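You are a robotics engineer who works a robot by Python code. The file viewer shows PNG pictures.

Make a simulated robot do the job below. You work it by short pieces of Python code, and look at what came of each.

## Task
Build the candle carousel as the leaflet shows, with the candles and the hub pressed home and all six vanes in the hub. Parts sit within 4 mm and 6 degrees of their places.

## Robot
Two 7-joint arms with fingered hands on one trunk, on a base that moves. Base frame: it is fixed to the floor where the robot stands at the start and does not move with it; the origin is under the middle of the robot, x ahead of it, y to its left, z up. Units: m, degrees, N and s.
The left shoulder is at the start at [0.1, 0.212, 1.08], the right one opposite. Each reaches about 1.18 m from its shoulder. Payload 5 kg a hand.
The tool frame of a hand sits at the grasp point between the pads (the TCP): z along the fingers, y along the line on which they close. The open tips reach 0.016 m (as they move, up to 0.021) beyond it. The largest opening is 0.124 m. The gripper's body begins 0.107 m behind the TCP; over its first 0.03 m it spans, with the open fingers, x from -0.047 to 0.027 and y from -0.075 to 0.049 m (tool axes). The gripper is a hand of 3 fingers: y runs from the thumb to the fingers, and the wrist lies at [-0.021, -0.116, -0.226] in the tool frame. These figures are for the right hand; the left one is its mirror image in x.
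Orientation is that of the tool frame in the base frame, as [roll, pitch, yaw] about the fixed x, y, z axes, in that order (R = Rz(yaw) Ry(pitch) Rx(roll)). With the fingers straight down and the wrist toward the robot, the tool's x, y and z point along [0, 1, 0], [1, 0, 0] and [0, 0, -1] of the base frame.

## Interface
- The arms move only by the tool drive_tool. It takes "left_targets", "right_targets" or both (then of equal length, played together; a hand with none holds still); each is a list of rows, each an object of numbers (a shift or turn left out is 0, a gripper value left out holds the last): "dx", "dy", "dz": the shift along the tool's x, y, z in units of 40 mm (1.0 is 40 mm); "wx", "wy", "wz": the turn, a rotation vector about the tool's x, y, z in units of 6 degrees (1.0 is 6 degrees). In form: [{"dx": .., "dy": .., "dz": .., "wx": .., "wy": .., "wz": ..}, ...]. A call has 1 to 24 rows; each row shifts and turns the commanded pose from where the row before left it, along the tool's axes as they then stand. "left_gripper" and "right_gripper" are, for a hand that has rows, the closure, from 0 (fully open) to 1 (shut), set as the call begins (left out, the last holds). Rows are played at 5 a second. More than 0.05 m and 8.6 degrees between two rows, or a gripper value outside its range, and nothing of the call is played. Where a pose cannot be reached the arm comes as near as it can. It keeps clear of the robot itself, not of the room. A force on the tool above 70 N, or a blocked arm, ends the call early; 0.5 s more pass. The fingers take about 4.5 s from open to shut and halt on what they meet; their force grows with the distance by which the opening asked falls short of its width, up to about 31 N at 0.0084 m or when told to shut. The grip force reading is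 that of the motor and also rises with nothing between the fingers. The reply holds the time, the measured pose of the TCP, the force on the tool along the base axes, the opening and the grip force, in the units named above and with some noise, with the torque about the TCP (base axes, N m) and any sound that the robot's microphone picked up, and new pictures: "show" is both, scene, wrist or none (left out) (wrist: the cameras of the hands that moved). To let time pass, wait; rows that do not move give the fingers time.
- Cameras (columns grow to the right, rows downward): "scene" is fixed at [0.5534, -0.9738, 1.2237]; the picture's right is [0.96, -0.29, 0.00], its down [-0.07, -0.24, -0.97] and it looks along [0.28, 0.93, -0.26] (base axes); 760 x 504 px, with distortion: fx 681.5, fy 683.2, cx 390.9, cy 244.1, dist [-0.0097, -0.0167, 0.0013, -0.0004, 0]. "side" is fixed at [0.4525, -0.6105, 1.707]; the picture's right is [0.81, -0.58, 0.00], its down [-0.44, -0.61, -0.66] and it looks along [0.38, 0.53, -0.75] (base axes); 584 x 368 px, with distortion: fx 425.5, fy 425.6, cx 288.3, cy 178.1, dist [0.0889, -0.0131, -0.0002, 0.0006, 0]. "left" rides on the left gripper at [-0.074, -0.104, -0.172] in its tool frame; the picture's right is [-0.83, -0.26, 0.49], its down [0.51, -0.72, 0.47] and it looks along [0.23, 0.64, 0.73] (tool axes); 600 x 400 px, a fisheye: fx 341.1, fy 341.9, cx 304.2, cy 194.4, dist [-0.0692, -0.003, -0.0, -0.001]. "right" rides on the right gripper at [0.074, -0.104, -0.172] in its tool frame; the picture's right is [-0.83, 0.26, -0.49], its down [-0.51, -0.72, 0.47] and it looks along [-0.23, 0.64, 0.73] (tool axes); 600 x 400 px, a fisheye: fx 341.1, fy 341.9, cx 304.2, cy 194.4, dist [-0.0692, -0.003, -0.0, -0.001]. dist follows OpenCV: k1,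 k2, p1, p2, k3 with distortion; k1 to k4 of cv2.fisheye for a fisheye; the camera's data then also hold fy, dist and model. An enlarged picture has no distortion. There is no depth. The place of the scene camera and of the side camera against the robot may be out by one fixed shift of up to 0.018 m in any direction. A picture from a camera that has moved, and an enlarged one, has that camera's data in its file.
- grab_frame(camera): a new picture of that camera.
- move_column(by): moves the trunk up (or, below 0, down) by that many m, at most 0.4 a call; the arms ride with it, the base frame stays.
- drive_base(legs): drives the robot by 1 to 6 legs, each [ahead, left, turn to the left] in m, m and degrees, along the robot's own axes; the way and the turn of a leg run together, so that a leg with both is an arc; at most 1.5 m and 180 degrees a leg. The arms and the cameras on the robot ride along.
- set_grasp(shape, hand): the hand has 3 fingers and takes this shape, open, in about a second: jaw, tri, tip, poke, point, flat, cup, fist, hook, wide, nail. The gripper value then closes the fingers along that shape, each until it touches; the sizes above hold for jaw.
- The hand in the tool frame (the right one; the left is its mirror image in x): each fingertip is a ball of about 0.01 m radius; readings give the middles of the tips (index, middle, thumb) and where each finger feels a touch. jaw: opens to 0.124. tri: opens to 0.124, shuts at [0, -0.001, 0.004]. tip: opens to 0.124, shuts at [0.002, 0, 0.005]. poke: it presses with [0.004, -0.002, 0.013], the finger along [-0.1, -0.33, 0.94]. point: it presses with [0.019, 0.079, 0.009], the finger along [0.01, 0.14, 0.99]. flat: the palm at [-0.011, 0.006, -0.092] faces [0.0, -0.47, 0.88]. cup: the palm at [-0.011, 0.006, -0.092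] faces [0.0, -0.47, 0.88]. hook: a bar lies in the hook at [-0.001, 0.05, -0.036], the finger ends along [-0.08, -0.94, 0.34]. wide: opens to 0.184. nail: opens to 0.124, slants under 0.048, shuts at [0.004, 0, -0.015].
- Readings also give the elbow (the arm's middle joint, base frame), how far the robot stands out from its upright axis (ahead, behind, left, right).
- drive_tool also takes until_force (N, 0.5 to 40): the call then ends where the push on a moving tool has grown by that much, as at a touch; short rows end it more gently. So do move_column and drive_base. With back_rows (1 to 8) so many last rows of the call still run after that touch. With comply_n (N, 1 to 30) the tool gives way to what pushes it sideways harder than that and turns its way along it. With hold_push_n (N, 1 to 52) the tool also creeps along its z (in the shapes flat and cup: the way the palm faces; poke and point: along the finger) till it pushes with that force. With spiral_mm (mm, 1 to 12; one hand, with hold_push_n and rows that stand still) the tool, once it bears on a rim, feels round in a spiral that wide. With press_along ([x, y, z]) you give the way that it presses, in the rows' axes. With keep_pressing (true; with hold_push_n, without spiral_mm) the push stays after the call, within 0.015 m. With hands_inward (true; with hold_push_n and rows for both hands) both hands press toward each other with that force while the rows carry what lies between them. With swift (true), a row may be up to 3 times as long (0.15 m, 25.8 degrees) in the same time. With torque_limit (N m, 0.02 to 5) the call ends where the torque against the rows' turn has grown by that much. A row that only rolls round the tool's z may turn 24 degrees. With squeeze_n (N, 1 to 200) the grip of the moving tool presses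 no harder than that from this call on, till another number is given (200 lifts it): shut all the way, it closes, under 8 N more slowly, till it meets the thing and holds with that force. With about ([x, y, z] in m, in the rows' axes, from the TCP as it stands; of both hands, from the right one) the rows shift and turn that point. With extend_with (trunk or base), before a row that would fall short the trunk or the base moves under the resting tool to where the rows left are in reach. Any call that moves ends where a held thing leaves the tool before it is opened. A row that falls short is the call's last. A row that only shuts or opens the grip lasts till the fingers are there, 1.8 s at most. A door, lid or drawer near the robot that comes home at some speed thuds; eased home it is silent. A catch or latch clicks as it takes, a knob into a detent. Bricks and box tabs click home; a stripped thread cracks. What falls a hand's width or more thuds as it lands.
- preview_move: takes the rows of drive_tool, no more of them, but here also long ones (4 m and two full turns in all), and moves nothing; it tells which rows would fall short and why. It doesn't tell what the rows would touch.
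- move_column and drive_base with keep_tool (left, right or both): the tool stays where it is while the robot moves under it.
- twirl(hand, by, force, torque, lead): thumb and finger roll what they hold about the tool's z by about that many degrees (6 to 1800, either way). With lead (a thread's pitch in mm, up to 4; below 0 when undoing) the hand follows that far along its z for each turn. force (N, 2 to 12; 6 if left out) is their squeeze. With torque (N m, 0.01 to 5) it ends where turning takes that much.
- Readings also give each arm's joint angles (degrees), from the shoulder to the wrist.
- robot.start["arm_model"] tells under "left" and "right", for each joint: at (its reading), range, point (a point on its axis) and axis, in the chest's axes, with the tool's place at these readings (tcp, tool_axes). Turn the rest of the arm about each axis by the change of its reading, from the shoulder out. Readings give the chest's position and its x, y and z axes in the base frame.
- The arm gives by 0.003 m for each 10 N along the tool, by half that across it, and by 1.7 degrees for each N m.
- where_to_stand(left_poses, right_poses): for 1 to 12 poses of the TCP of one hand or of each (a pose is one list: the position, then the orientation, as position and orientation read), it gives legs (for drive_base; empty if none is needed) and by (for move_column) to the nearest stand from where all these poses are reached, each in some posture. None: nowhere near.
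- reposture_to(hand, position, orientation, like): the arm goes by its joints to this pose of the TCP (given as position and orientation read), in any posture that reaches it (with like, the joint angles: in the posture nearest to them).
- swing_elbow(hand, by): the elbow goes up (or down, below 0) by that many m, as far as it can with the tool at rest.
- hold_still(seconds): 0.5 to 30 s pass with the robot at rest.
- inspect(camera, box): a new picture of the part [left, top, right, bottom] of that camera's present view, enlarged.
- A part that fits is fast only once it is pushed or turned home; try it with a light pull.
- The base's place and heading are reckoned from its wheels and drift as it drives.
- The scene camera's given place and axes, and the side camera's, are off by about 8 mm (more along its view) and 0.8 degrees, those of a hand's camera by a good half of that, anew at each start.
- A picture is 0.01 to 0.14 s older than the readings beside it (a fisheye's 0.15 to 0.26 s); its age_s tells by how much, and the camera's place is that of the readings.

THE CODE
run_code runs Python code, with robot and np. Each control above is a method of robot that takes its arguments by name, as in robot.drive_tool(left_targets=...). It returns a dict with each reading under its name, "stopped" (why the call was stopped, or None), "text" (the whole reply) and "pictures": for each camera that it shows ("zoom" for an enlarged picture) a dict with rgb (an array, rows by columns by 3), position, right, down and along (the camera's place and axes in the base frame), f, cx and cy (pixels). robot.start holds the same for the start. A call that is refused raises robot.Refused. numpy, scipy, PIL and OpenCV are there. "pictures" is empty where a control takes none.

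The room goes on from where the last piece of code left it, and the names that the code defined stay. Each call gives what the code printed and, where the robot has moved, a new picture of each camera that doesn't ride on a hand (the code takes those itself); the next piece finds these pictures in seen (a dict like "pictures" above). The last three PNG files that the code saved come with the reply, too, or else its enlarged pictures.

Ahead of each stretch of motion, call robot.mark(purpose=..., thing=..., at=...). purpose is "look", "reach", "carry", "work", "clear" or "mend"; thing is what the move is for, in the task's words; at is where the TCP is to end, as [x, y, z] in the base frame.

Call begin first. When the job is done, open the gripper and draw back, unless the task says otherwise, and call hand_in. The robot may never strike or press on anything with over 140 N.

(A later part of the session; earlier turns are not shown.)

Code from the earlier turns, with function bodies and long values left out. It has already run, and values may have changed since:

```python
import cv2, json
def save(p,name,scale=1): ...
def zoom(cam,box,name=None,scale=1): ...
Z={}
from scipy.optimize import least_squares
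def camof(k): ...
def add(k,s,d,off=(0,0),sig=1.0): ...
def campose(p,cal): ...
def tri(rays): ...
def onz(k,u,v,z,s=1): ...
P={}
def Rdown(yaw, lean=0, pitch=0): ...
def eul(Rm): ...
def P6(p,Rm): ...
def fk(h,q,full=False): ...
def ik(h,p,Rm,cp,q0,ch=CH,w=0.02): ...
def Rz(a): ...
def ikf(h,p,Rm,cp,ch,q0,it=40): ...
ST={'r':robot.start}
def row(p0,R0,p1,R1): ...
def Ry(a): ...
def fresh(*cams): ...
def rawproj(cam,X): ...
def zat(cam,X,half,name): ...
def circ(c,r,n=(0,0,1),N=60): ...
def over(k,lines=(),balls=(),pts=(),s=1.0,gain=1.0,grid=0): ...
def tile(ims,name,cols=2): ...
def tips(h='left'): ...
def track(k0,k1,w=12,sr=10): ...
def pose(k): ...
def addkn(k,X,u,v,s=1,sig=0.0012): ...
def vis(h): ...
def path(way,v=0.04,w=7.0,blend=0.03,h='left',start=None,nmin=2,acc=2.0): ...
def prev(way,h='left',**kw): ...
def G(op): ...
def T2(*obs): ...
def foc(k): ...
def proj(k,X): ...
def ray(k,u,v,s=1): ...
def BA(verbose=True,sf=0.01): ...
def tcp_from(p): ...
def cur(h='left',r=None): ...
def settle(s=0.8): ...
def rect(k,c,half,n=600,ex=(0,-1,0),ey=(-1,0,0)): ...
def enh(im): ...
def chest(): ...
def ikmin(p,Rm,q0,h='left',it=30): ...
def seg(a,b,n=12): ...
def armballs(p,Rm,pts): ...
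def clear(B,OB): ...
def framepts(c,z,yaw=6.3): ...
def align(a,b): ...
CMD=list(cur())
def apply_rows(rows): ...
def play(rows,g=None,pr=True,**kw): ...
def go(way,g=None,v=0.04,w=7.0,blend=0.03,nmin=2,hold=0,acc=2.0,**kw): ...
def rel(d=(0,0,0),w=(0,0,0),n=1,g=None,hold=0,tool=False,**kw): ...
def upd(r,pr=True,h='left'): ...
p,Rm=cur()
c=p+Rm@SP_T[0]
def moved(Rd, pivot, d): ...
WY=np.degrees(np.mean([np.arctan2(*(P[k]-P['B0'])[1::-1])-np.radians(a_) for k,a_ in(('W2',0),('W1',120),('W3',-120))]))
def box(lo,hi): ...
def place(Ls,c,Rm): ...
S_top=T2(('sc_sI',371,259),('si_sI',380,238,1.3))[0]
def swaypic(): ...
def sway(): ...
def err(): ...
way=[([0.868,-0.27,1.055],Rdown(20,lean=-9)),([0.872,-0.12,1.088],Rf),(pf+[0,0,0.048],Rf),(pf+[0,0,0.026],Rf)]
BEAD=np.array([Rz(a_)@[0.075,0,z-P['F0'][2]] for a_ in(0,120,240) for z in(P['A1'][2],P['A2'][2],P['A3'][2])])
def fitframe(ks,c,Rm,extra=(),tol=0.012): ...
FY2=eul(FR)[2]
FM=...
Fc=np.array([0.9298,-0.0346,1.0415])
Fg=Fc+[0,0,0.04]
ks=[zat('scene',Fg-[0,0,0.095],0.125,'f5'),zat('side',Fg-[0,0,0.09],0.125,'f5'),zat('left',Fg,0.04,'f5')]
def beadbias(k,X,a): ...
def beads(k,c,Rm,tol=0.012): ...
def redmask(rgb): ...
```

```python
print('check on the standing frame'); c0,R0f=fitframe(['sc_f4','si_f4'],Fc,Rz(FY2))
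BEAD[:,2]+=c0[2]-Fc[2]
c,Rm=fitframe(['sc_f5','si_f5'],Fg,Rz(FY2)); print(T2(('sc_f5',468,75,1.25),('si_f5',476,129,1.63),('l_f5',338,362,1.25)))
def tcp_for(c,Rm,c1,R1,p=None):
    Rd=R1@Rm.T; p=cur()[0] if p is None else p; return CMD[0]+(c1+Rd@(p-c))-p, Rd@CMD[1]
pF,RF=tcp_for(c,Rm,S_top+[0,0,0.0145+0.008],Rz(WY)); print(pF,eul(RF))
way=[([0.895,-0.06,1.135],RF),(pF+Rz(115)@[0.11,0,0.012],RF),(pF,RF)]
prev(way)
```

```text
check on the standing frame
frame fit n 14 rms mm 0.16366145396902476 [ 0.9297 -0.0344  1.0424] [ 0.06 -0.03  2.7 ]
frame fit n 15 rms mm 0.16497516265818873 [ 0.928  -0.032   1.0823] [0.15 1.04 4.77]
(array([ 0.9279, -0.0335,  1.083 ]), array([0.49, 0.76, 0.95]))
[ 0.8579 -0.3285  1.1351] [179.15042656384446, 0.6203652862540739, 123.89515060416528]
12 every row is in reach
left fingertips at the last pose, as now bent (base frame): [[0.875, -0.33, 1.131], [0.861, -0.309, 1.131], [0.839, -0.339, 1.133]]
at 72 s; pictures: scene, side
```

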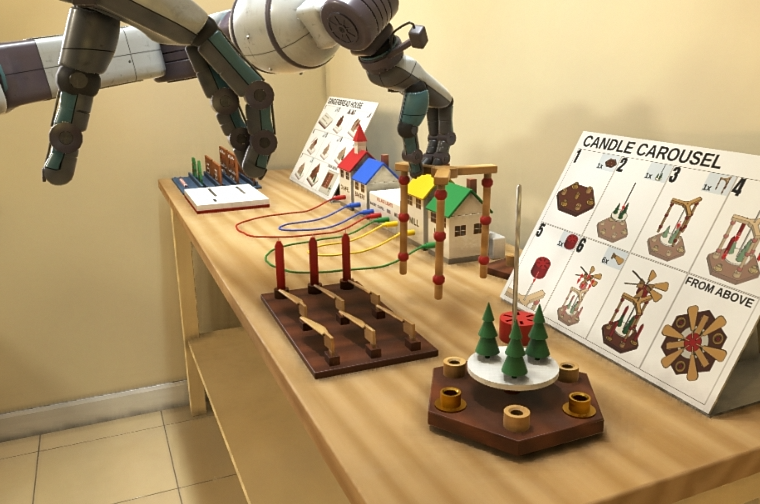

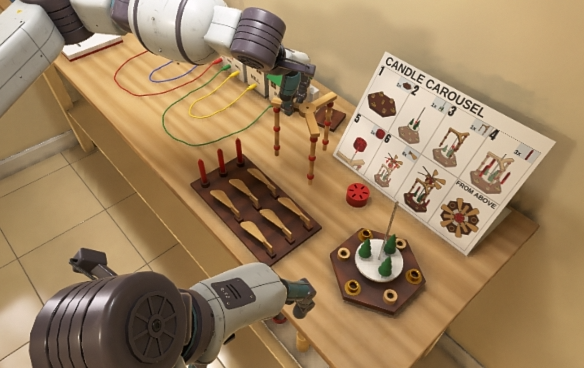

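```python
r=go(way,v=0.028,blend=0.025,acc=3,hold=1); print(r['left_elbow'],r['left_joint angles'])
settle(1.0); err(); Fg=S_top+[0,0,0.0225]
ks=[zat('scene',Fg-[0,0,0.095],0.125,'f6'),zat('side',Fg-[0,0,0.09],0.125,'f6'),zat('right',Fg-[0,0,0.09],0.125,'f6')]
c,Rm=fitframe(ks[:2],Fg,Rz(WY)); print((c-S_top)*1000)
ks=[zat('scene',Fg-[0,0,0.012],0.025,'f6t'),zat('side',Fg-[0,0,0.012],0.03,'f6t'),zat('left',Fg,0.035,'f6t'),zat('right',Fg-[0,0,0.012],0.03,'f6t')]
tile([over(k,gain=1.2,lines=place(FM[:3],c,Rm),pts=[S_top],s=1 if k[:2]!='si' else 1.3) for k in ks],'a.png')
```

```text
t 76.3 stopped: None pos [0.8573, -0.3299, 1.1362] ori [179.0, 0.5, 124.0] F [1.0, -0.1, 0.3] M [0.02, 0.04, 0.01] gap 0.0169 grip 16.0 tips [[-0.0119, 0.0149, 0.0048], [0.0131, 0.0152, 0.0049], [0.0005, -0.0202, 0.0026]]
   > left_touch: [[-0.0122, 0.0082, 0.0039], [0.0119, 0.0077, 0.0047], [0.0, -0.0115, 0.0028]]
[0.6335, 0.0502, 1.3675] [142.3, 24.1, -103.7, 86.8, 75.4, -101.9, 111.2]
cam-tcp [ 0.8584 -0.3298  1.1354] off aim mm [ 0.6 -1.2  0.4] deg [ 0.22 -0.12  0.21] | reading off aim [-0.6 -1.4  1.1] | idle hand seen [-0.19 -0.12] [0.532, -0.422, 1.1658]
frame fit n 11 rms mm 0.18139449847362285 [ 0.8788 -0.3611  1.1383] [0.02 0.12 5.66]
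[-0.2772 -1.8374 23.5217]
at 76 s; pictures: scene, side, a.png
```

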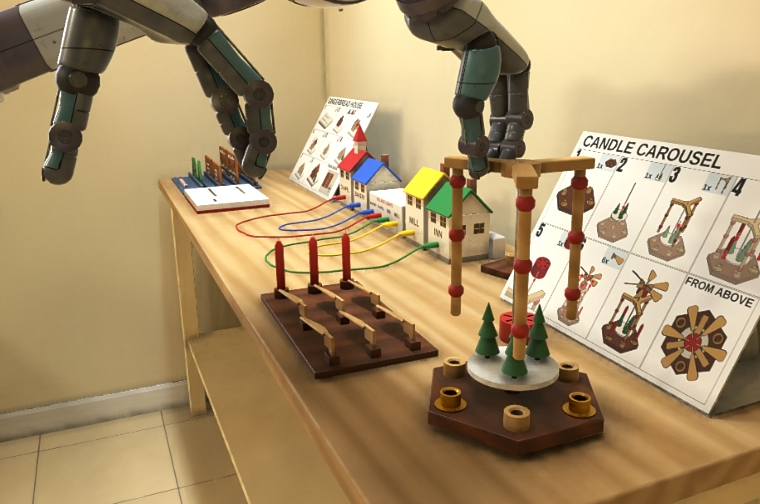

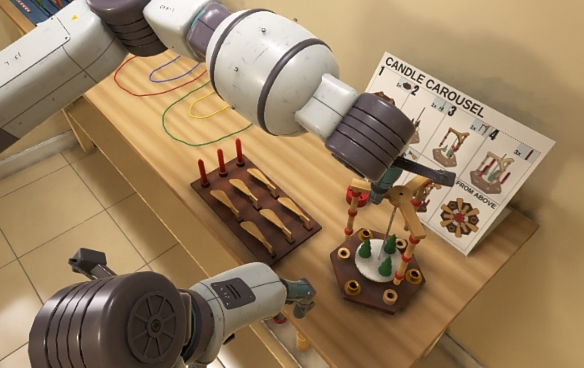

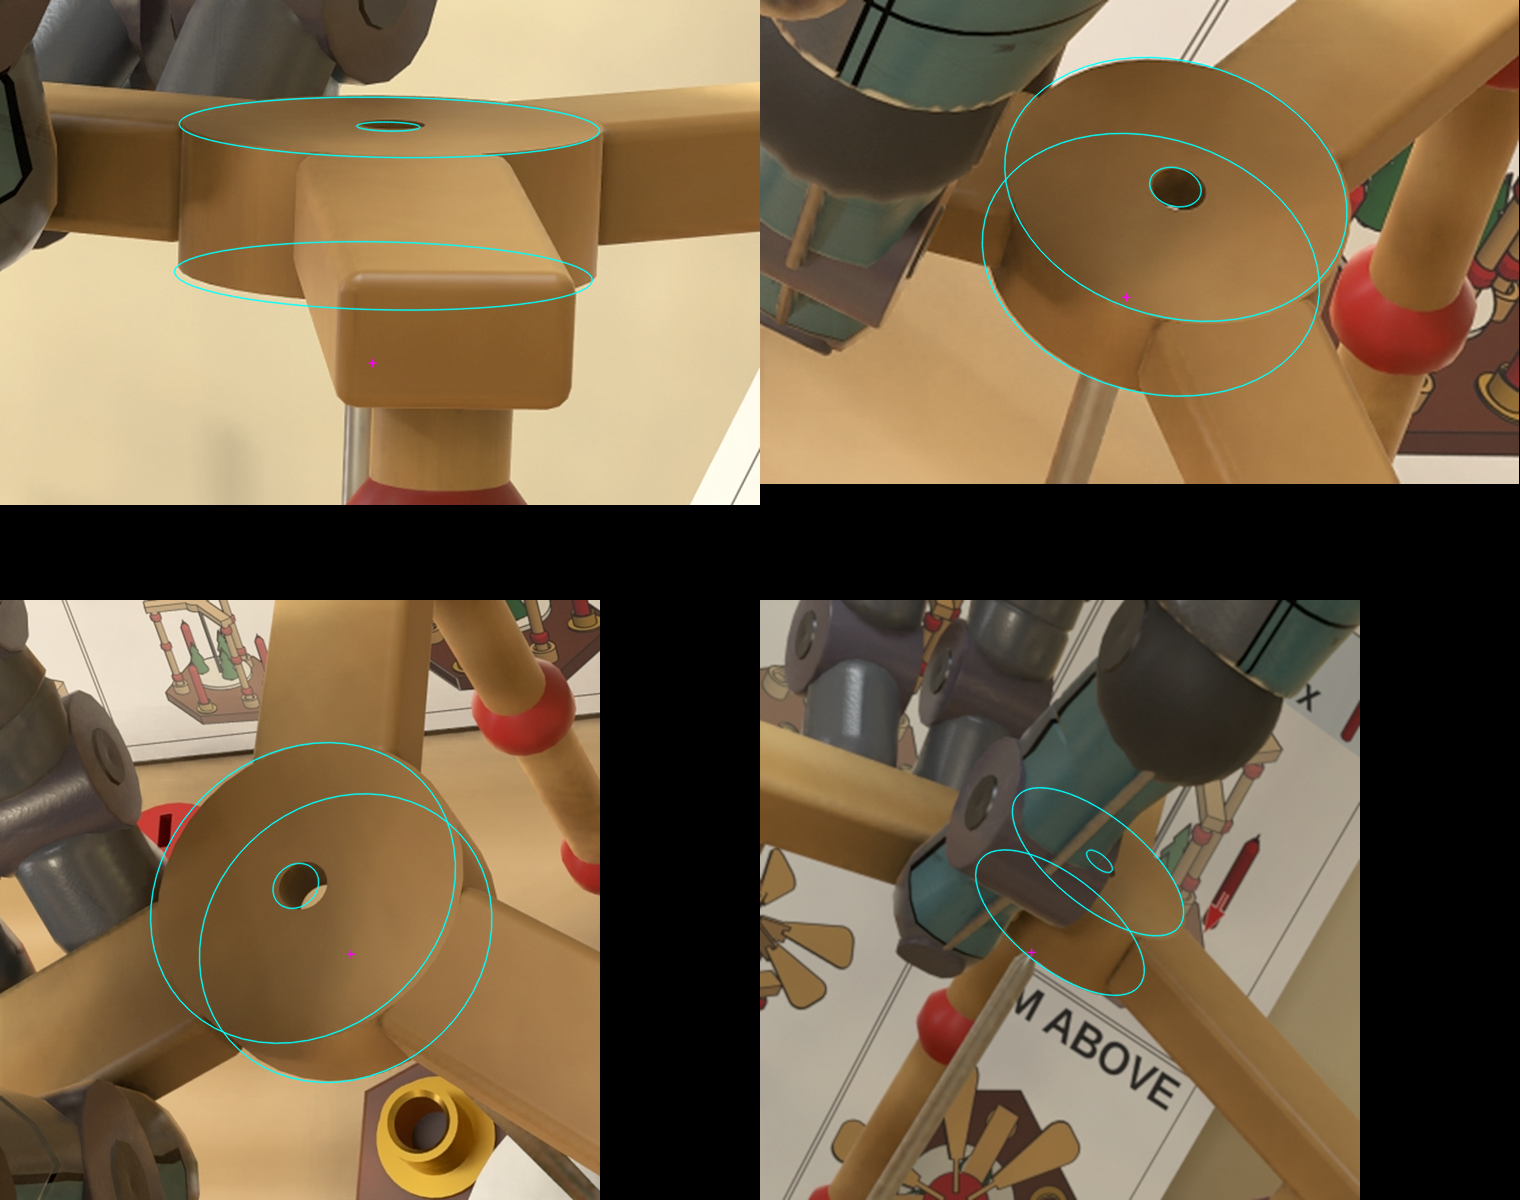

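```python
c=c+[0.00015,-0.0001,0]
p1,R1=tcp_for(c,Rm,S_top+[0,0,0.018],Rz(WY)); p2,_=tcp_for(c,Rm,np.array([P['B0'][0],P['B0'][1],1.084]),Rz(WY))
r=go([(p1,R1),(p2,R1)],v=0.0045,blend=0.002,until_force=3,hold=1)
settle(1.0); err(); Fg=np.array([P['B0'][0],P['B0'][1],1.084])
ks=[zat('scene',Fg-[0,0,0.095],0.135,'f7'),zat('side',Fg-[0,0,0.09],0.125,'f7')]
c,Rm=fitframe(ks,Fg,Rz(WY))
for n,a_ in(('W2',0),('W1',120),('W3',240)): print(n,(c+Rm@Rz(a_)@[0.075,0,-0.1815]-P[n])*1000)
ks=[zat('scene',P['W1']+[0,0,0.005],0.02,'f7a'),zat('side',P['W1'],0.025,'f7a'),zat('scene',P['W3']+[0,0,0.005],0.02,'f7b'),zat('side',P['W3'],0.025,'f7b'),zat('scene',P['W2']+[0,0,0.005],0.02,'f7c'),zat('scene',Fg+[0,0,0.01],0.03,'f7t')]
tile([over(k,gain=1.2,lines=place(FM,c,Rm),pts=[P[n] for n in('W1','W2','W3')],s=0.8 if k[:2]!='si' else 1.04) for k in ks],'a.png')
```

```text
t 79.8 stopped: None pos [0.8589, -0.3279, 1.081] ori [179.0, 0.5, 124.0] F [-0.3, 0.6, -1.4] M [0.02, 0.03, 0.0] gap 0.0169 grip 15.6 tips [[-0.0116, 0.0143, 0.0034], [0.0131, 0.0152, 0.0049], [0.0005, -0.0202, 0.0026]]
   > left_touch: [[-0.0119, 0.0078, 0.0044], [0.0139, 0.0083, 0.0045], [-0.0002, -0.0122, 0.0025]]
cam-tcp [ 0.8597 -0.3268  1.0797] off aim mm [ 1.6  0.2 -1.1] deg [ 0.15  0.12 -0.21] | reading off aim [ 0.9 -0.9  0.3] | idle hand seen [ 0.01 -0.06] [0.5322, -0.4221, 1.1658]
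frame fit n 12 rms mm 0.23299661891957243 [ 0.879  -0.3594  1.0832] [-0.45 -0.32  4.8 ]
W2 [ 0.7185 -2.7139  4.5972]
W1 [ 2.0192 -0.2784  3.4426]
W3 [-0.6135 -0.3453  4.4159]
at 80 s; pictures: scene, side, a.png
```

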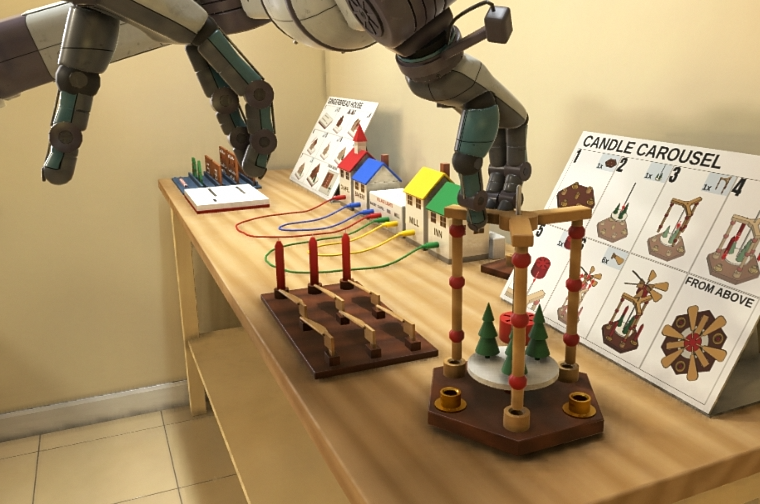

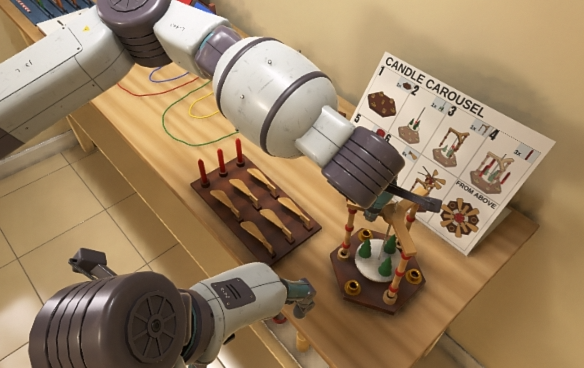

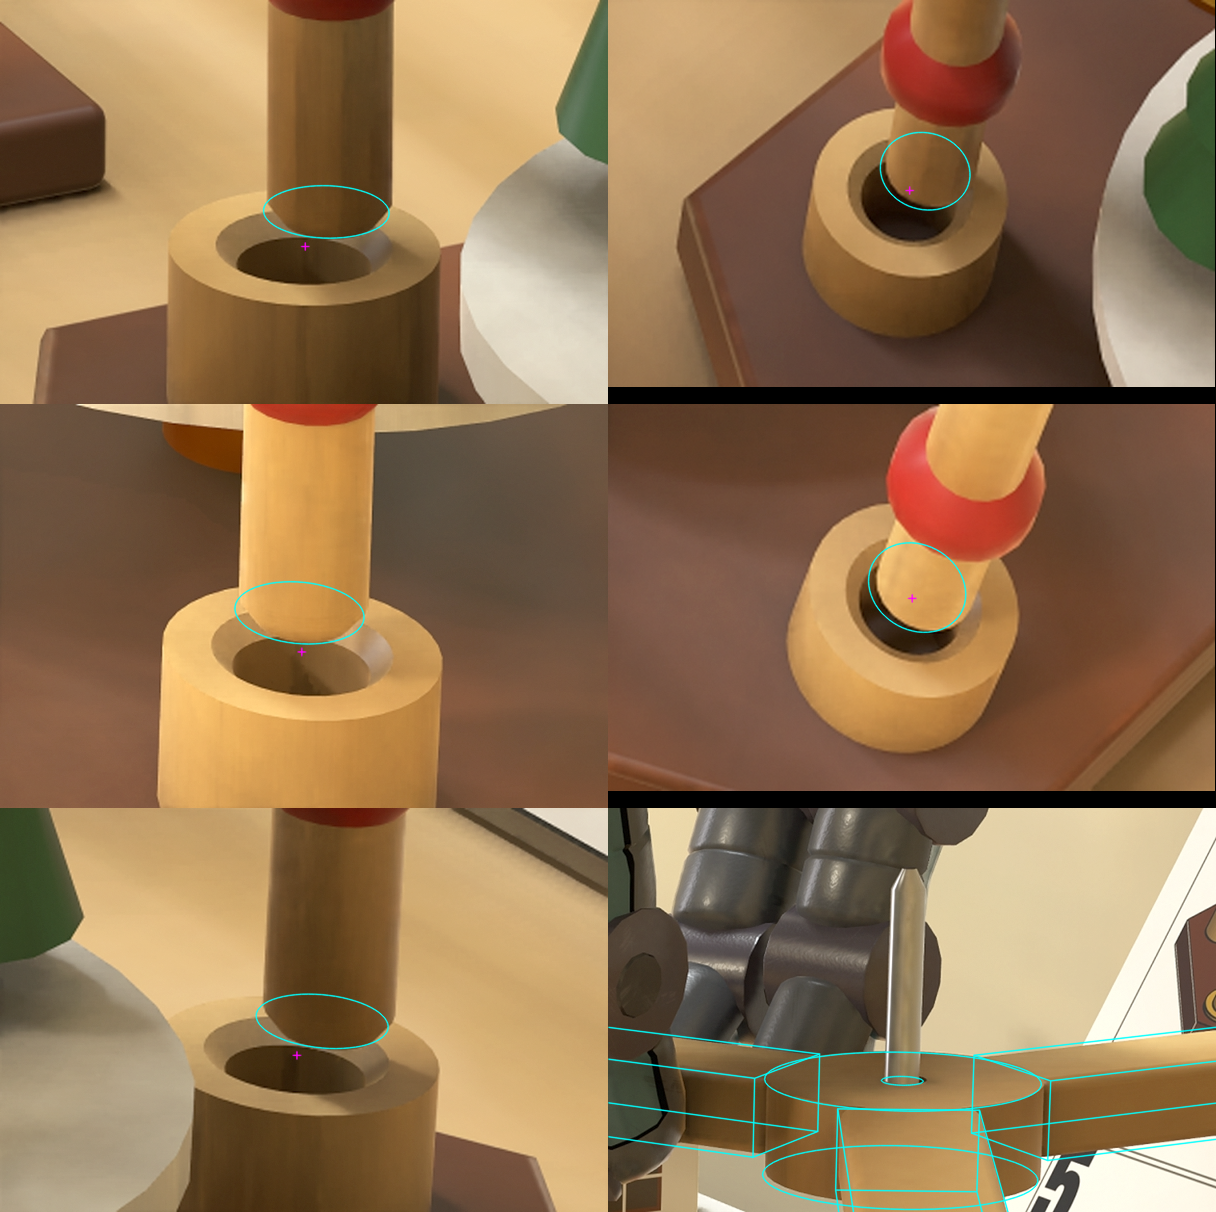

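```python
ks=[zat('scene',Fg-[0,0,0.095],0.135,'f7'),zat('side',Fg-[0,0,0.09],0.125,'f7')]
c,Rm=fitframe(ks,c,Rm)
p1,R1=tcp_for(c,Rm,Fg-[0,0,0.0025],Rz(WY))
r=go([(p1,R1),(p1-[0,0,0.022],R1)],v=0.0025,w=0.6,blend=0.001,until_force=7,hold=2)
settle(1.0); err(); Fg=np.array([P['B0'][0],P['B0'][1],1.0625])
ks=[zat('scene',Fg-[0,0,0.095],0.135,'f8'),zat('side',Fg-[0,0,0.09],0.125,'f8')]
c,Rm=fitframe(ks,Fg,Rz(WY))
for n,a_ in(('W2',0),('W1',120),('W3',240)): print(n,(c+Rm@Rz(a_)@[0.075,0,-0.1815]-P[n])*1000)
tile([over(k,gain=1.2,pts=[P[n] for n in('C1','C2','C3')],s=1.25 if k[:2]!='si' else 1.63) for k in ks],'a.png')
```

```text
frame fit n 12 rms mm 0.23045954272782693 [ 0.879  -0.3594  1.0832] [-0.45 -0.31  4.79]
t 83.2 stopped: stopped in row 14 (left hand): the force on the tool changed by as much as was asked; the commanded pose now lies on the row's line, as far along as the tool got pos [0.8588, -0.3277, 1.0616] ori [179.1, 0.4, 125.1] F [-0.1, 0.4, 0.4] M [-0.03, 0.04, -0.03] gap 0.0162 grip 15.7 tips [[-0.0116, 0.0143, 0.0034], [0.0131, 0.0149, 0.004], [0.0005, -0.0202, 0.0026]]
   > left_touch: [[-0.012, 0.0073, 0.0042], [0.013, 0.0063, 0.0041], [-0.0001, -0.012, 0.003]]
   > stopped in row 14 (left hand): the force on the tool changed by as much as was asked; the commanded pose now lies on the row's line, as far along as the tool got
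   (aim reset; was off by [ 2.6236 -0.3562  4.1942] )
cam-tcp [ 0.8603 -0.3279  1.0616] off aim mm [0. 0. 0.] deg [0. 0. 0.] | reading off aim [-1.5  0.2 -0. ] | idle hand seen [-0.3  -0.19] [0.5319, -0.422, 1.1659]
frame fit n 14 rms mm 0.287635932135045 [ 0.8795 -0.3597  1.0637] [ 0.14 -0.12  6.12]
W2 [  0.2391   0.5271 -15.1388]
W1 [  0.2922   0.2419 -15.2334]
W3 [  0.6449   0.4567 -15.5902]
at 83 s; pictures: scene, side, a.png
```

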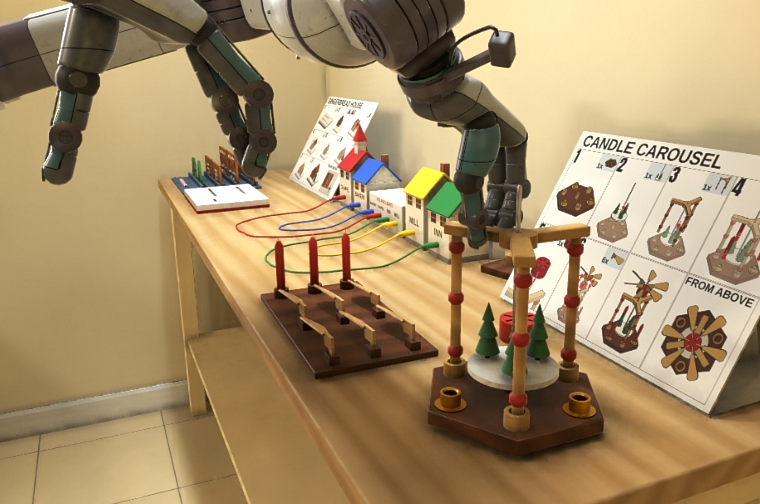

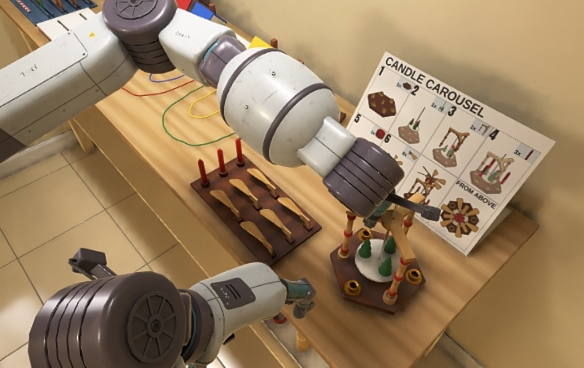

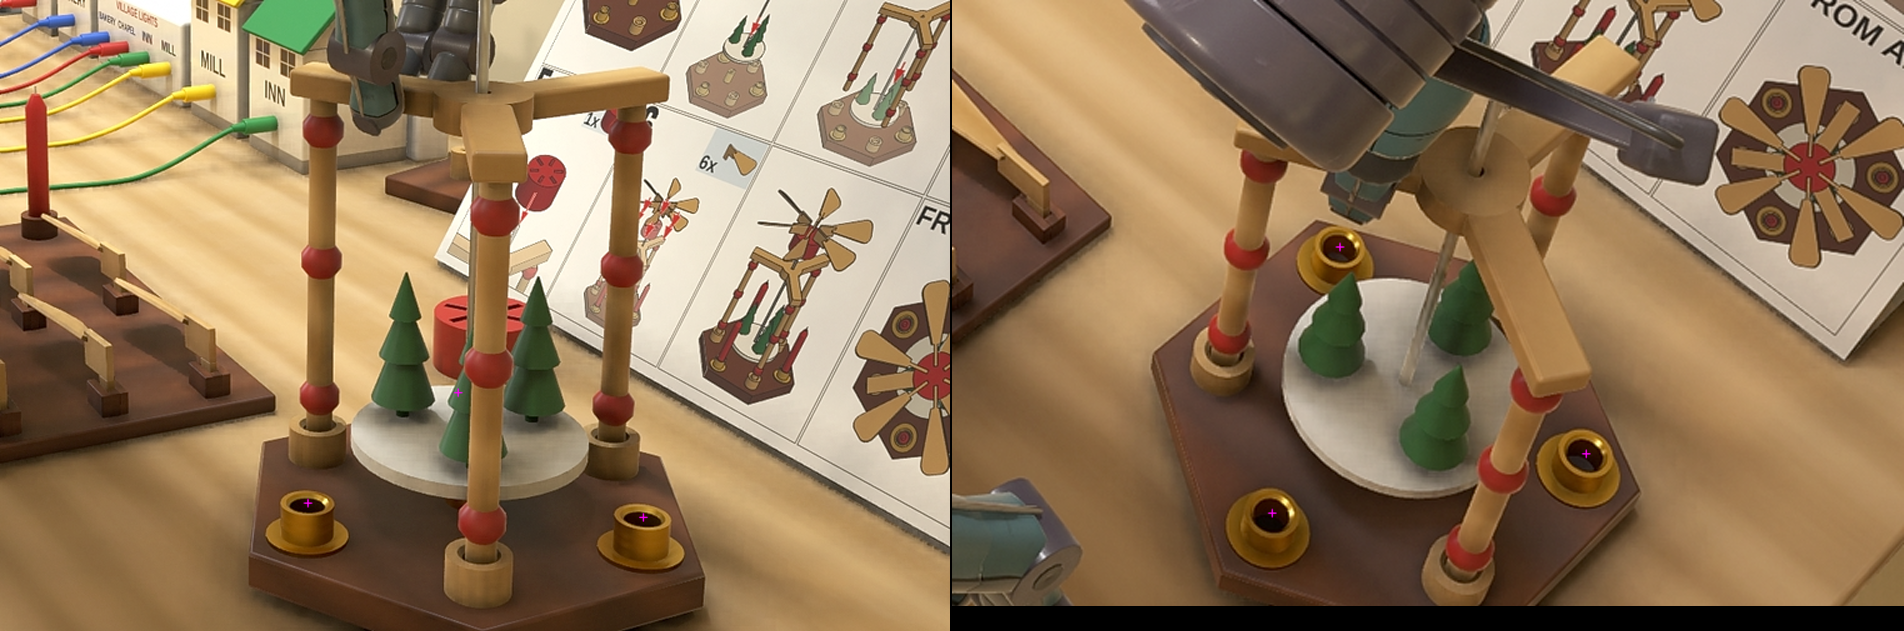

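```python
CMD[0]=(np.array(ST['r']['left_position'])+cur()[0])/2
def handballs(p,Rm,o=0.018):
    B=[]
    def cap(n,a,b,r_,m=5):
        for x in seg(a,b,m): B.append((n,p+Rm@x,r_))
    cap('thumb',[0,-o,0.004],[0,-o-0.011,-0.018],0.012); cap('thumb',[0,-o-0.011,-0.018],[-0.003,-0.034-o*0.45,-0.06],0.014); cap('tbase',[-0.004,-0.033-o*0.35,-0.075],[-0.011,-0.03,-0.12],0.018)
    for x0,x1 in((-0.012,-0.016),(0.012,0.012)):
        cap('fing',[x0,o,0.005],[x0,0.034+o*0.5,-0.04],0.0115); cap('fing',[x0,0.034+o*0.5,-0.04],[x1,0.041,-0.097],0.0125)
    for x in(-0.011,0.01,0.031): cap('palm',[x,0.026,-0.105],[x+0.003,-0.06,-0.145],0.017,8)
    cap('bracket',[0.0,-0.09,-0.17],[-0.07,-0.108,-0.18],0.014)
    return B
B0=P['B0']
def legs(): return np.concatenate([seg(B0+Rz(WY+a_)@[0.075,0,0]+Rz(b_)@[0.0087,0,0],B0+Rz(WY+a_)@[0.075,0,0.15]+Rz(b_)@[0.0087,0,0],20) for a_ in(0,120,240) for b_ in range(0,360,45)])
LBR=P['LB']+[0.0475,-0.416,0]
OB={'frame':np.concatenate([framepts(B0,z,WY) for z in(1.063,1.05)]+[circ([B0[0],B0[1],1.056],0.02),legs()]),'rod':seg(B0,S_top,40),
    'leaflet':np.concatenate([seg(P['LT']+(LBR-P['LB'])*t,P['LB']+(LBR-P['LB'])*t,25) for t in np.linspace(0,1,30)]),'candles':np.array([P[k] for k in('K1','K2','K3')]),
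    'rhand':np.concatenate([seg([0.62,y,1.15],[0.62,y,1.22],5) for y in(-0.40,-0.45)]+[seg([0.585,y,1.27],[0.47,y,1.40],8) for y in(-0.39,-0.46)]+[[[0.44,-0.33,1.34]]])}
ZG=0.8815+0.075+0.0045
for n,opts in dict(C2=[(y,l) for y in(15,26,36) for l in(0,8,14)]+[(-60,0)],C1=[(y,l) for y in(-24,-14,-4) for l in(0,-8)],C3=[(y,l) for y in(-104,-94,-84) for l in(0,8,14)]).items():
    for y,l in opts:
        R_=Rdown(y,lean=l); p_=np.array([P[n][0],P[n][1],ZG])-R_@[0,0.002,0]; q,pts=ikmin(p_,R_,ST['r']['left_joint angles'],it=45)
        B=handballs(p_,R_)+handballs(p_+[0,0,0.025],R_)+armballs(p_,R_,pts); print(n,y,l,q.round(0),pts[3].round(2),clear(B,OB))
```

```text
C2 15 0 [ 129.   16. -107.   73.   65.  -81.   97.] [ 0.66 -0.02  1.27] {'frame': (7, 'palm'), 'rod': (24, 'palm'), 'leaflet': (145, 'fing'), 'candles': (233, 'elbow'), 'rhand': (112, 'bulb')}
C2 15 8 [ 129.   12. -109.   67.   68.  -86.   90.] [ 0.65 -0.06  1.27] {'frame': (17, 'tbase'), 'rod': (42, 'palm'), 'leaflet': (143, 'fing'), 'candles': (248, 'elbow'), 'rhand': (103, 'bulb')}
C2 15 14 [ 129.    8. -110.   62.   69.  -89.   85.] [ 0.64 -0.09  1.27] {'frame': (21, 'thumb'), 'rod': (56, 'palm'), 'leaflet': (142, 'fing'), 'candles': (260, 'elbow'), 'rhand': (97, 'bulb')}
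C2 26 0 [ 129.   13. -107.   69.   67.  -87.  104.] [ 0.65 -0.05  1.26] {'frame': (4, 'palm'), 'rod': (28, 'palm'), 'leaflet': (144, 'fing'), 'candles': (240, 'elbow'), 'rhand': (104, 'bulb')}
C2 26 8 [ 128.    9. -109.   61.   70.  -91.   97.] [ 0.64 -0.09  1.26] {'frame': (18, 'palm'), 'rod': (45, 'palm'), 'leaflet': (142, 'fing'), 'candles': (255, 'elbow'), 'rhand': (101, 'bulb')}
C2 26 14 [ 128.    5. -110.   55.   72.  -95.   91.] [ 0.64 -0.12  1.26] {'frame': (29, 'palm'), 'rod': (59, 'palm'), 'leaflet': (140, 'fing'), 'candles': (268, 'elbow'), 'rhand': (95, 'bulb')}
C2 36 0 [ 128.   10. -107.   64.   69.  -92.  110.] [ 0.65 -0.07  1.26] {'frame': (2, 'palm'), 'rod': (30, 'palm'), 'leaflet': (143, 'fing'), 'candles': (247, 'elbow'), 'rhand': (102, 'bulb')}
C2 36 8 [ 128.    6. -109.   55.   72.  -96.  102.] [ 0.64 -0.11  1.25] {'frame': (15, 'palm'), 'rod': (46, 'palm'), 'leaflet': (142, 'fing'), 'candles': (263, 'elbow'), 'rhand': (99, 'bulb')}
C2 36 14 [ 127.    1. -110.   48.   74.  -99.   95.] [ 0.63 -0.14  1.25] {'frame': (24, 'fing'), 'rod': (56, 'fing'), 'leaflet': (140, 'fing'), 'candles': (277, 'elbow'), 'rhand': (91, 'bulb')}
C2 -60 0 [124.  28. -99.  73.  91. -48.   6.] [0.66 0.07 1.23] {'frame': (0, 'tbase'), 'rod': (-10, 'flange'), 'leaflet': (145, 'fing'), 'candles': (177, 'elbow'), 'rhand': (159, 'cam')}
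C1 -24 0 [ 131.   41. -108.   94.   66.  -57.   60.] [0.64 0.18 1.27] {'frame': (13, 'fing'), 'rod': (51, 'palm'), 'leaflet': (142, 'fing'), 'candles': (211, 'bulb'), 'rhand': (154, 'cam')}
C1 -24 -8 [ 129.   44. -106.   94.   70.  -51.   59.] [0.64 0.2  1.25] {'frame': (21, 'fing'), 'rod': (56, 'fing'), 'leaflet': (141, 'fing'), 'candles': (194, 'bulb'), 'rhand': (175, 'cam')}
C1 -14 0 [ 132.   39. -109.   94.   63.  -63.   72.] [0.64 0.17 1.27] {'frame': (10, 'tbase'), 'rod': (50, 'palm'), 'leaflet': (143, 'fing'), 'candles': (218, 'bulb'), 'rhand': (151, 'cam')}
C1 -14 -8 [ 130.   42. -106.   95.   64.  -57.   73.] [0.64 0.19 1.26] {'frame': (18, 'tbase'), 'rod': (59, 'fing'), 'leaflet': (141, 'fing'), 'candles': (200, 'bulb'), 'rhand': (166, 'cam')}
C1 -4 0 [ 132.   37. -109.   94.   61.  -69.   82.] [0.65 0.15 1.27] {'frame': (6, 'tbase'), 'rod': (44, 'tbase'), 'leaflet': (144, 'fing'), 'candles': (227, 'bulb'), 'rhand': (154, 'cam')}
C1 -4 -8 [ 130.   41. -107.   96.   61.  -63.   85.] [0.64 0.18 1.26] {'frame': (12, 'tbase'), 'rod': (57, 'cam'), 'leaflet': (142, 'fing'), 'candles': (207, 'bulb'), 'rhand': (163, 'cam')}
C3 -104 0 [120.  36. -93.  84. 115. -59. -43.] [0.66 0.14 1.2 ] {'frame': (6, 'palm'), 'rod': (23, 'palm'), 'leaflet': (259, 'thumb'), 'candles': (165, 'elbow'), 'rhand': (158, 'fing')}
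C3 -104 8 [125.  38. -99.  90. 111. -50. -42.] [0.65 0.16 1.23] {'frame': (17, 'tbase'), 'rod': (41, 'palm'), 'leaflet': (259, 'thumb'), 'candles': (195, 'elbow'), 'rhand': (147, 'palm')}
C3 -104 14 [ 129.   39. -105.   95.  107.  -42.  -40.] [0.65 0.17 1.25] {'frame': (22, 'thumb'), 'rod': (55, 'palm'), 'leaflet': (258, 'thumb'), 'candles': (209, 'bulb'), 'rhand': (139, 'palm')}
C3 -94 0 [122.  38. -96.  88. 109. -53. -30.] [0.65 0.15 1.22] {'frame': (4, 'palm'), 'rod': (27, 'palm'), 'leaflet': (258, 'fing'), 'candles': (181, 'elbow'), 'rhand': (152, 'cam')}
C3 -94 8 [ 127.   39. -103.   94.  103.  -45.  -26.] [0.65 0.16 1.25] {'frame': (18, 'palm'), 'rod': (45, 'palm'), 'leaflet': (258, 'fing'), 'candles': (207, 'bulb'), 'rhand': (141, 'cam')}
C3 -94 14 [ 132.   39. -109.   98.   97.  -38.  -21.] [0.64 0.17 1.28] {'frame': (29, 'palm'), 'rod': (58, 'palm'), 'leaflet': (258, 'fing'), 'candles': (222, 'bulb'), 'rhand': (136, 'cam')}
C3 -84 0 [125.  39. -99.  92. 102. -48. -14.] [0.65 0.16 1.23] {'frame': (2, 'palm'), 'rod': (29, 'palm'), 'leaflet': (255, 'fing'), 'candles': (198, 'bulb'), 'rhand': (131, 'cam')}
C3 -84 8 [ 130.   39. -106.   97.   94.  -42.   -8.] [0.65 0.16 1.26] {'frame': (15, 'palm'), 'rod': (45, 'palm'), 'leaflet': (255, 'fing'), 'candles': (218, 'bulb'), 'rhand': (117, 'cam')}
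C3 -84 14 [ 135.   38. -112.  101.   86.  -38.   -1.] [0.64 0.16 1.29] {'frame': (25, 'fing'), 'rod': (55, 'fing'), 'leaflet': (255, 'fing'), 'candles': (232, 'bulb'), 'rhand': (110, 'cam')}
at 83 s; pictures: none, as the robot has not moved
```

```python
from scipy.ndimage import map_coordinates, gaussian_filter
def redness(rgb):
    f=gaussian_filter(rgb.astype(np.float32),(0.8,0.8,0))+2; return np.clip((f[...,0]-2*f[...,1]+f[...,2])/f[...,0],0,0.7)*np.clip((f[...,0]/f[...,2]-1.3)*2,0,1)
def edge_on(M,uv,nrm,w,thr=0.33):
    t=np.arange(-w,w+0.01,0.5); pr=map_coordinates(M,[uv[1]+t*nrm[1],uv[0]+t*nrm[0]],order=1,cval=np.nan)
    if np.isnan(pr).any(): return None
    i=np.nonzero((pr[:-1]>thr)&(pr[1:]<=thr))[0]
    if not len(i): return None
    i=i[np.argmin(abs(t[i]))]; return t[i]+0.5*(pr[i]-thr)/(pr[i]-pr[i+1])
def fitcyl(ks,c,a,rad,s0,s1,tol=0.006,pr=True,wt=None):
    c=np.array(c,float); a=np.array(a,float); Ms={k:redness(Z[k]['rgb']) for k in ks}
    for it in range(3):
        ob=[]
        for k in ks:
            cc,Rc=pose(k)
            for s in np.linspace(s0,s1,24):
                X=c+a*s; n=np.cross(a,X-cc); n/=np.linalg.norm(n); u1,u2=proj(k,X+n*rad),proj(k,X-n*rad); d=u1-u2; sc=np.linalg.norm(d)/2/rad; d/=np.linalg.norm(d)
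                w=(tol if it==0 else 0.002)*sc; e1,e2=edge_on(Ms[k],u1,d,w),edge_on(Ms[k],u2,-d,w)
                if e1 is None or e2 is None or abs(e1+e2)/sc>0.0009: continue
                ob.append((k,s,n,n@X+(e1-e2)/2/sc,(e1+e2)/sc))
        if len({o[0] for o in ob})<2: print('fitcyl: too few views',{o[0] for o in ob}); return None
        f=lambda x:np.array([(o[2]@(c+[x[0],x[1],0]+(a+[x[2],x[3],0])*o[1])-o[3])/0.0002 for o in ob]+[x[2]/0.1,x[3]/0.1])
        s_=least_squares(f,np.zeros(4),loss='soft_l1',x_scale=0.001); x=s_.x; c=c+[x[0],x[1],0]; a=a+[x[2],x[3],0]; a/=np.linalg.norm(a)
    if pr: print('cyl',{k:sum(o[0]==k for o in ob) for k in ks},'rms mm %.2f'%(0.2*np.sqrt((s_.fun**2).mean())),'dia err %.2f'%(1000*np.median([o[4] for o in ob])),c,'tilt deg',np.degrees(a[:2]).round(2))
    return c,a
UP=np.array([0,0,1.])
KB={}
for n in('K1','K2','K3'):
    KB[n]=fitcyl(['sc_tray','si_tray','r_tray2'],[P[n][0],P[n][1],0.8685],UP,0.007,0.02,0.08)
robot.mark(purpose='clear',thing='frame',at=[float(v) for v in CMD[0]+[0,0,0.03]])
rel(g=G(0.026))
Rk=Rdown(30,lean=5); pk=KB['K3'][0]+KB['K3'][1]*0.075-Rk@[0,0.001,0.0045]
robot.mark(purpose='reach',thing='candle',at=[float(v) for v in pk])
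way=[(CMD[0]+[-0.001,0.002,0.04],CMD[1]),([0.83,-0.22,1.11],Rk),([0.805,0.05,1.03],Rk),(pk+[0,0,0.05],Rk)]
prev(way+[(pk,Rk)])
r=go(way,v=0.034,blend=0.02); print(r['left_elbow'],r['left_joint angles'])
settle(1.0); err(); tp=tips()
ks=[zat(c_,pk+[0,0,0.01],0.06,'k1') for c_ in('scene','side','left')]
tile([over(k,gain=1.2,balls=[(t,0.01) for t in tp],pts=[P[n] for n in('K1','K2','K3')],s=1 if k[:2]!='si' else 1.3) for k in ks],'a.png')
```

```text
cyl {'sc_tray': 1, 'si_tray': 5, 'r_tray2': 7} rms mm 0.12 dia err -0.30 [0.688  0.0767 0.8685] tilt deg [-0.9  -8.81]
cyl {'sc_tray': 1, 'si_tray': 5, 'r_tray2': 6} rms mm 0.12 dia err -0.05 [0.7446 0.0819 0.8685] tilt deg [-1.79 -9.15]
cyl {'sc_tray': 1, 'si_tray': 3, 'r_tray2': 1} rms mm 0.05 dia err 0.08 [0.7994 0.0859 0.8685] tilt deg [-1.61 -9.04]
t 84.5 stopped: None pos [0.8599, -0.3277, 1.0603] ori [178.9, 0.4, 125.3] F [0.0, 0.3, 0.6] M [0.01, -0.02, -0.04] gap 0.0274 grip 0.1 tips [[-0.0121, 0.0214, 0.0047], [0.0131, 0.022, 0.0046], [-0.0003, -0.0241, 0.0034]]
   > left_mean force: [0.1, 0.29, 0.7]
16 every row is in reach
left fingertips at the last pose, as now bent (base frame): [[0.821, 0.076, 0.942], [0.809, 0.097, 0.945], [0.776, 0.063, 0.945]]
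t 88.2 stopped: None pos [0.796, 0.0713, 0.9973] ori [180.0, -4.8, 119.9] F [-0.7, 0.3, 0.7] M [0.02, -0.02, -0.01] gap 0.0274 grip 0.1 tips [[-0.0121, 0.0214, 0.0047], [0.0124, 0.0217, 0.0048], [-0.0003, -0.0241, 0.0034]]
[0.4921, 0.409, 1.2554] [143.3, 73.3, -113.7, 121.9, 58.8, -94.6, 95.7]
cam-tcp [0.798  0.0727 0.9963] off aim mm [ 1.3 -0.6 -0.7] deg [-0.17 -0.19 -0.05] | reading off aim [-0.6 -2.   0.3] | idle hand seen [-0.16 -0.05] [0.532, -0.4223, 1.1658]
at 88 s; pictures: scene, side, a.png
```

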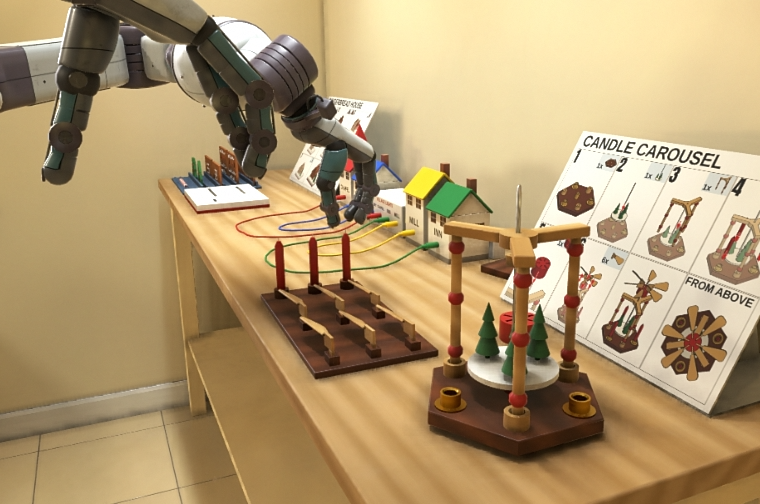

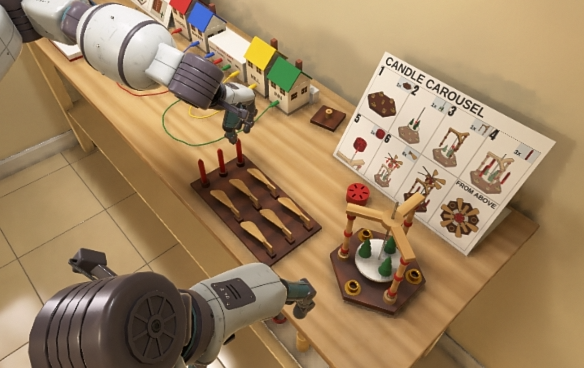

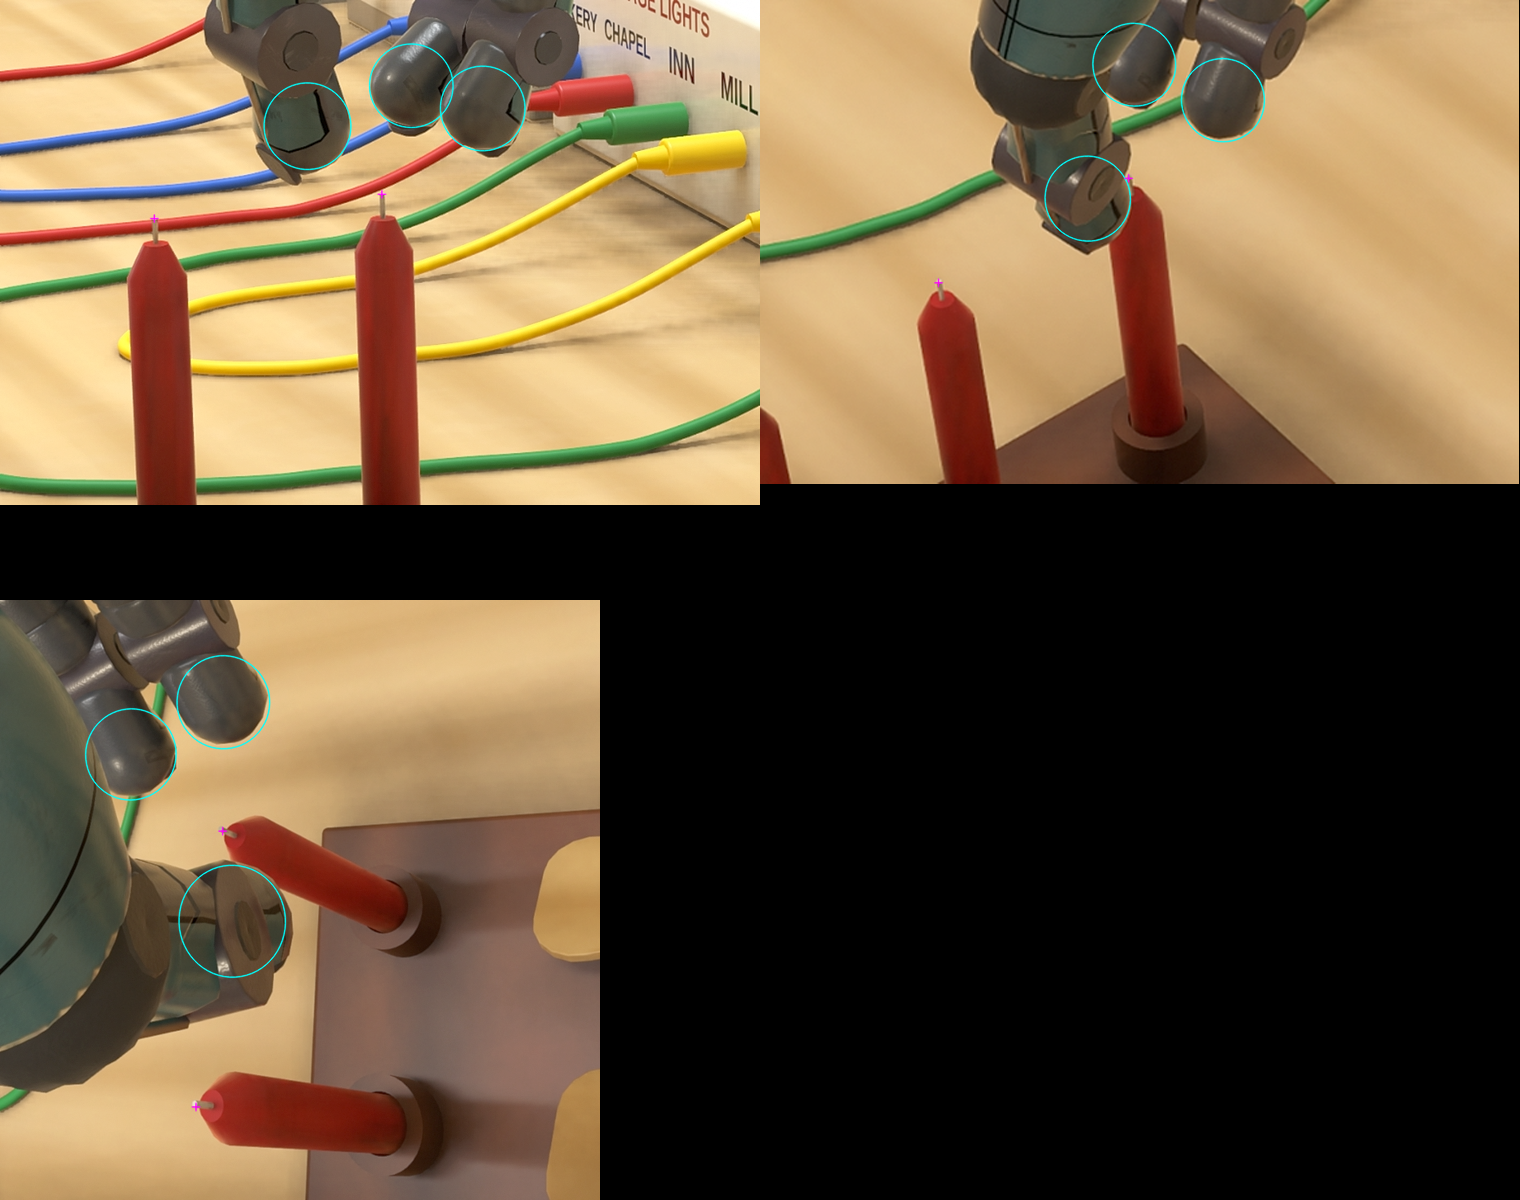

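```python
def redness(rgb):
    f=gaussian_filter(rgb.astype(np.float32),(0.6,0.6,0))+2; return (f[...,0]-2*f[...,1]+f[...,2])/f[...,0]*np.clip((f[...,0]/f[...,2]-1.3)*2,0,1)
def fitcyl(ks,c,a,rad,s0,s1,tol=0.006,pr=True,thr=0.3):
    c=np.array(c,float); a=np.array(a,float); Ms={k:redness(Z[k]['rgb']) for k in ks}
    for it in range(3):
        ob=[]
        for k in ks:
            cc,Rc=pose(k); o_=[]
            for s in np.linspace(s0,s1,24):
                X=c+a*s; n=np.cross(a,X-cc); n/=np.linalg.norm(n); u1,u2=proj(k,X+n*rad),proj(k,X-n*rad); d=u1-u2; sc=np.linalg.norm(d)/2/rad; d/=np.linalg.norm(d)
                w=(tol if it==0 else 0.0025)*sc; e1,e2=edge_on(Ms[k],u1,d,w,thr),edge_on(Ms[k],u2,-d,w,thr)
                if e1 is None or e2 is None or abs(e1+e2)/sc>0.0022: continue
                o_.append((k,s,n,n@X+(e1-e2)/2/sc,(e1+e2)/sc))
            if len(o_)>3: m=np.median([o[4] for o in o_]); ob+=[o for o in o_ if abs(o[4]-m)<0.0005]
        if len({o[0] for o in ob})<2: print('fitcyl: too few views',{o[0] for o in ob}); return None
        f=lambda x:np.array([(o[2]@(c+[x[0],x[1],0]+(a+[x[2],x[3],0])*o[1])-o[3])/0.0002 for o in ob]+[x[2]/0.1,x[3]/0.1])
        s_=least_squares(f,np.zeros(4),loss='soft_l1',x_scale=0.001); x=s_.x; c=c+[x[0],x[1],0]; a=a+[x[2],x[3],0]; a/=np.linalg.norm(a)
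    if pr: print('cyl',{k:sum(o[0]==k for o in ob) for k in ks},'rms mm %.2f'%(0.2*np.sqrt((s_.fun**2).mean())),'dia err %.2f'%(1000*np.median([o[4] for o in ob])),c,'tilt deg',np.degrees(a[:2]).round(2))
    return c,a
for n in('K1','K2','K3'): fitcyl(['sc_tray','si_tray','r_tray2'],[P[n][0],P[n][1],0.8685],UP,0.007,0.02,0.08)
fitcyl(['sc_k1','si_k1'],[*P['K3'][:2],0.8685],UP,0.007,0.02,0.08)
print('cone start',tri([ray('sc_k1',384,250),(P['K3'],UP)]),'body top',tri([ray('sc_k1',383,219),(P['K3'],UP)]))
pk=np.array([*P['K3'][:2],0.8685+0.075])-Rk@[0,0.001,0.0045]
r=go([(pk+[0,0,0.04],Rk),(pk,Rk)],v=0.014,blend=0.004,g=G(0.021))
settle(1.0); err(); tp=tips()
ks=[zat(c_,pk,0.04,'k2') for c_ in('scene','side','left')]
tile([over(k,gain=1.2,balls=[(t,0.01) for t in tp],pts=[P[n] for n in('K1','K2','K3')],s=1 if k[:2]!='si' else 1.3) for k in ks],'a.png')
```

```text
cyl {'sc_tray': 24, 'si_tray': 16, 'r_tray2': 17} rms mm 0.06 dia err -0.86 [0.6877 0.0728 0.8685] tilt deg [0.05 0.54]
cyl {'sc_tray': 23, 'si_tray': 16, 'r_tray2': 11} rms mm 0.08 dia err -1.02 [0.7438 0.0779 0.8685] tilt deg [0.01 0.61]
cyl {'sc_tray': 21, 'si_tray': 17, 'r_tray2': 5} rms mm 0.10 dia err -1.04 [0.8001 0.0844 0.8685] tilt deg [-0.3  -0.68]
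cyl {'sc_k1': 20, 'si_k1': 21} rms mm 0.04 dia err -0.62 [0.7994 0.0812 0.8685] tilt deg [0.15 1.1 ]
cone start [0.7997 0.0831 0.9555] body top [0.7997 0.0831 0.9632]
t 89.6 stopped: None pos [0.7996, 0.0826, 0.9483] ori [179.9, -4.9, 120.1] F [-0.1, -0.8, -0.4] M [0.0, -0.03, -0.01] gap 0.019 grip 0.0 tips [[-0.0123, 0.02, 0.0052], [0.0119, 0.0194, 0.0049], [-0.0003, -0.021, 0.004]]
cam-tcp [0.7986 0.0821 0.9468] off aim mm [-0.3 -0.2 -1.2] deg [-0.3  -0.02 -0.03] | reading off aim [0.7 0.3 0.3] | idle hand seen [-0.13 -0.04] [0.532, -0.4221, 1.1657]
at 90 s; pictures: scene, side, a.png
```

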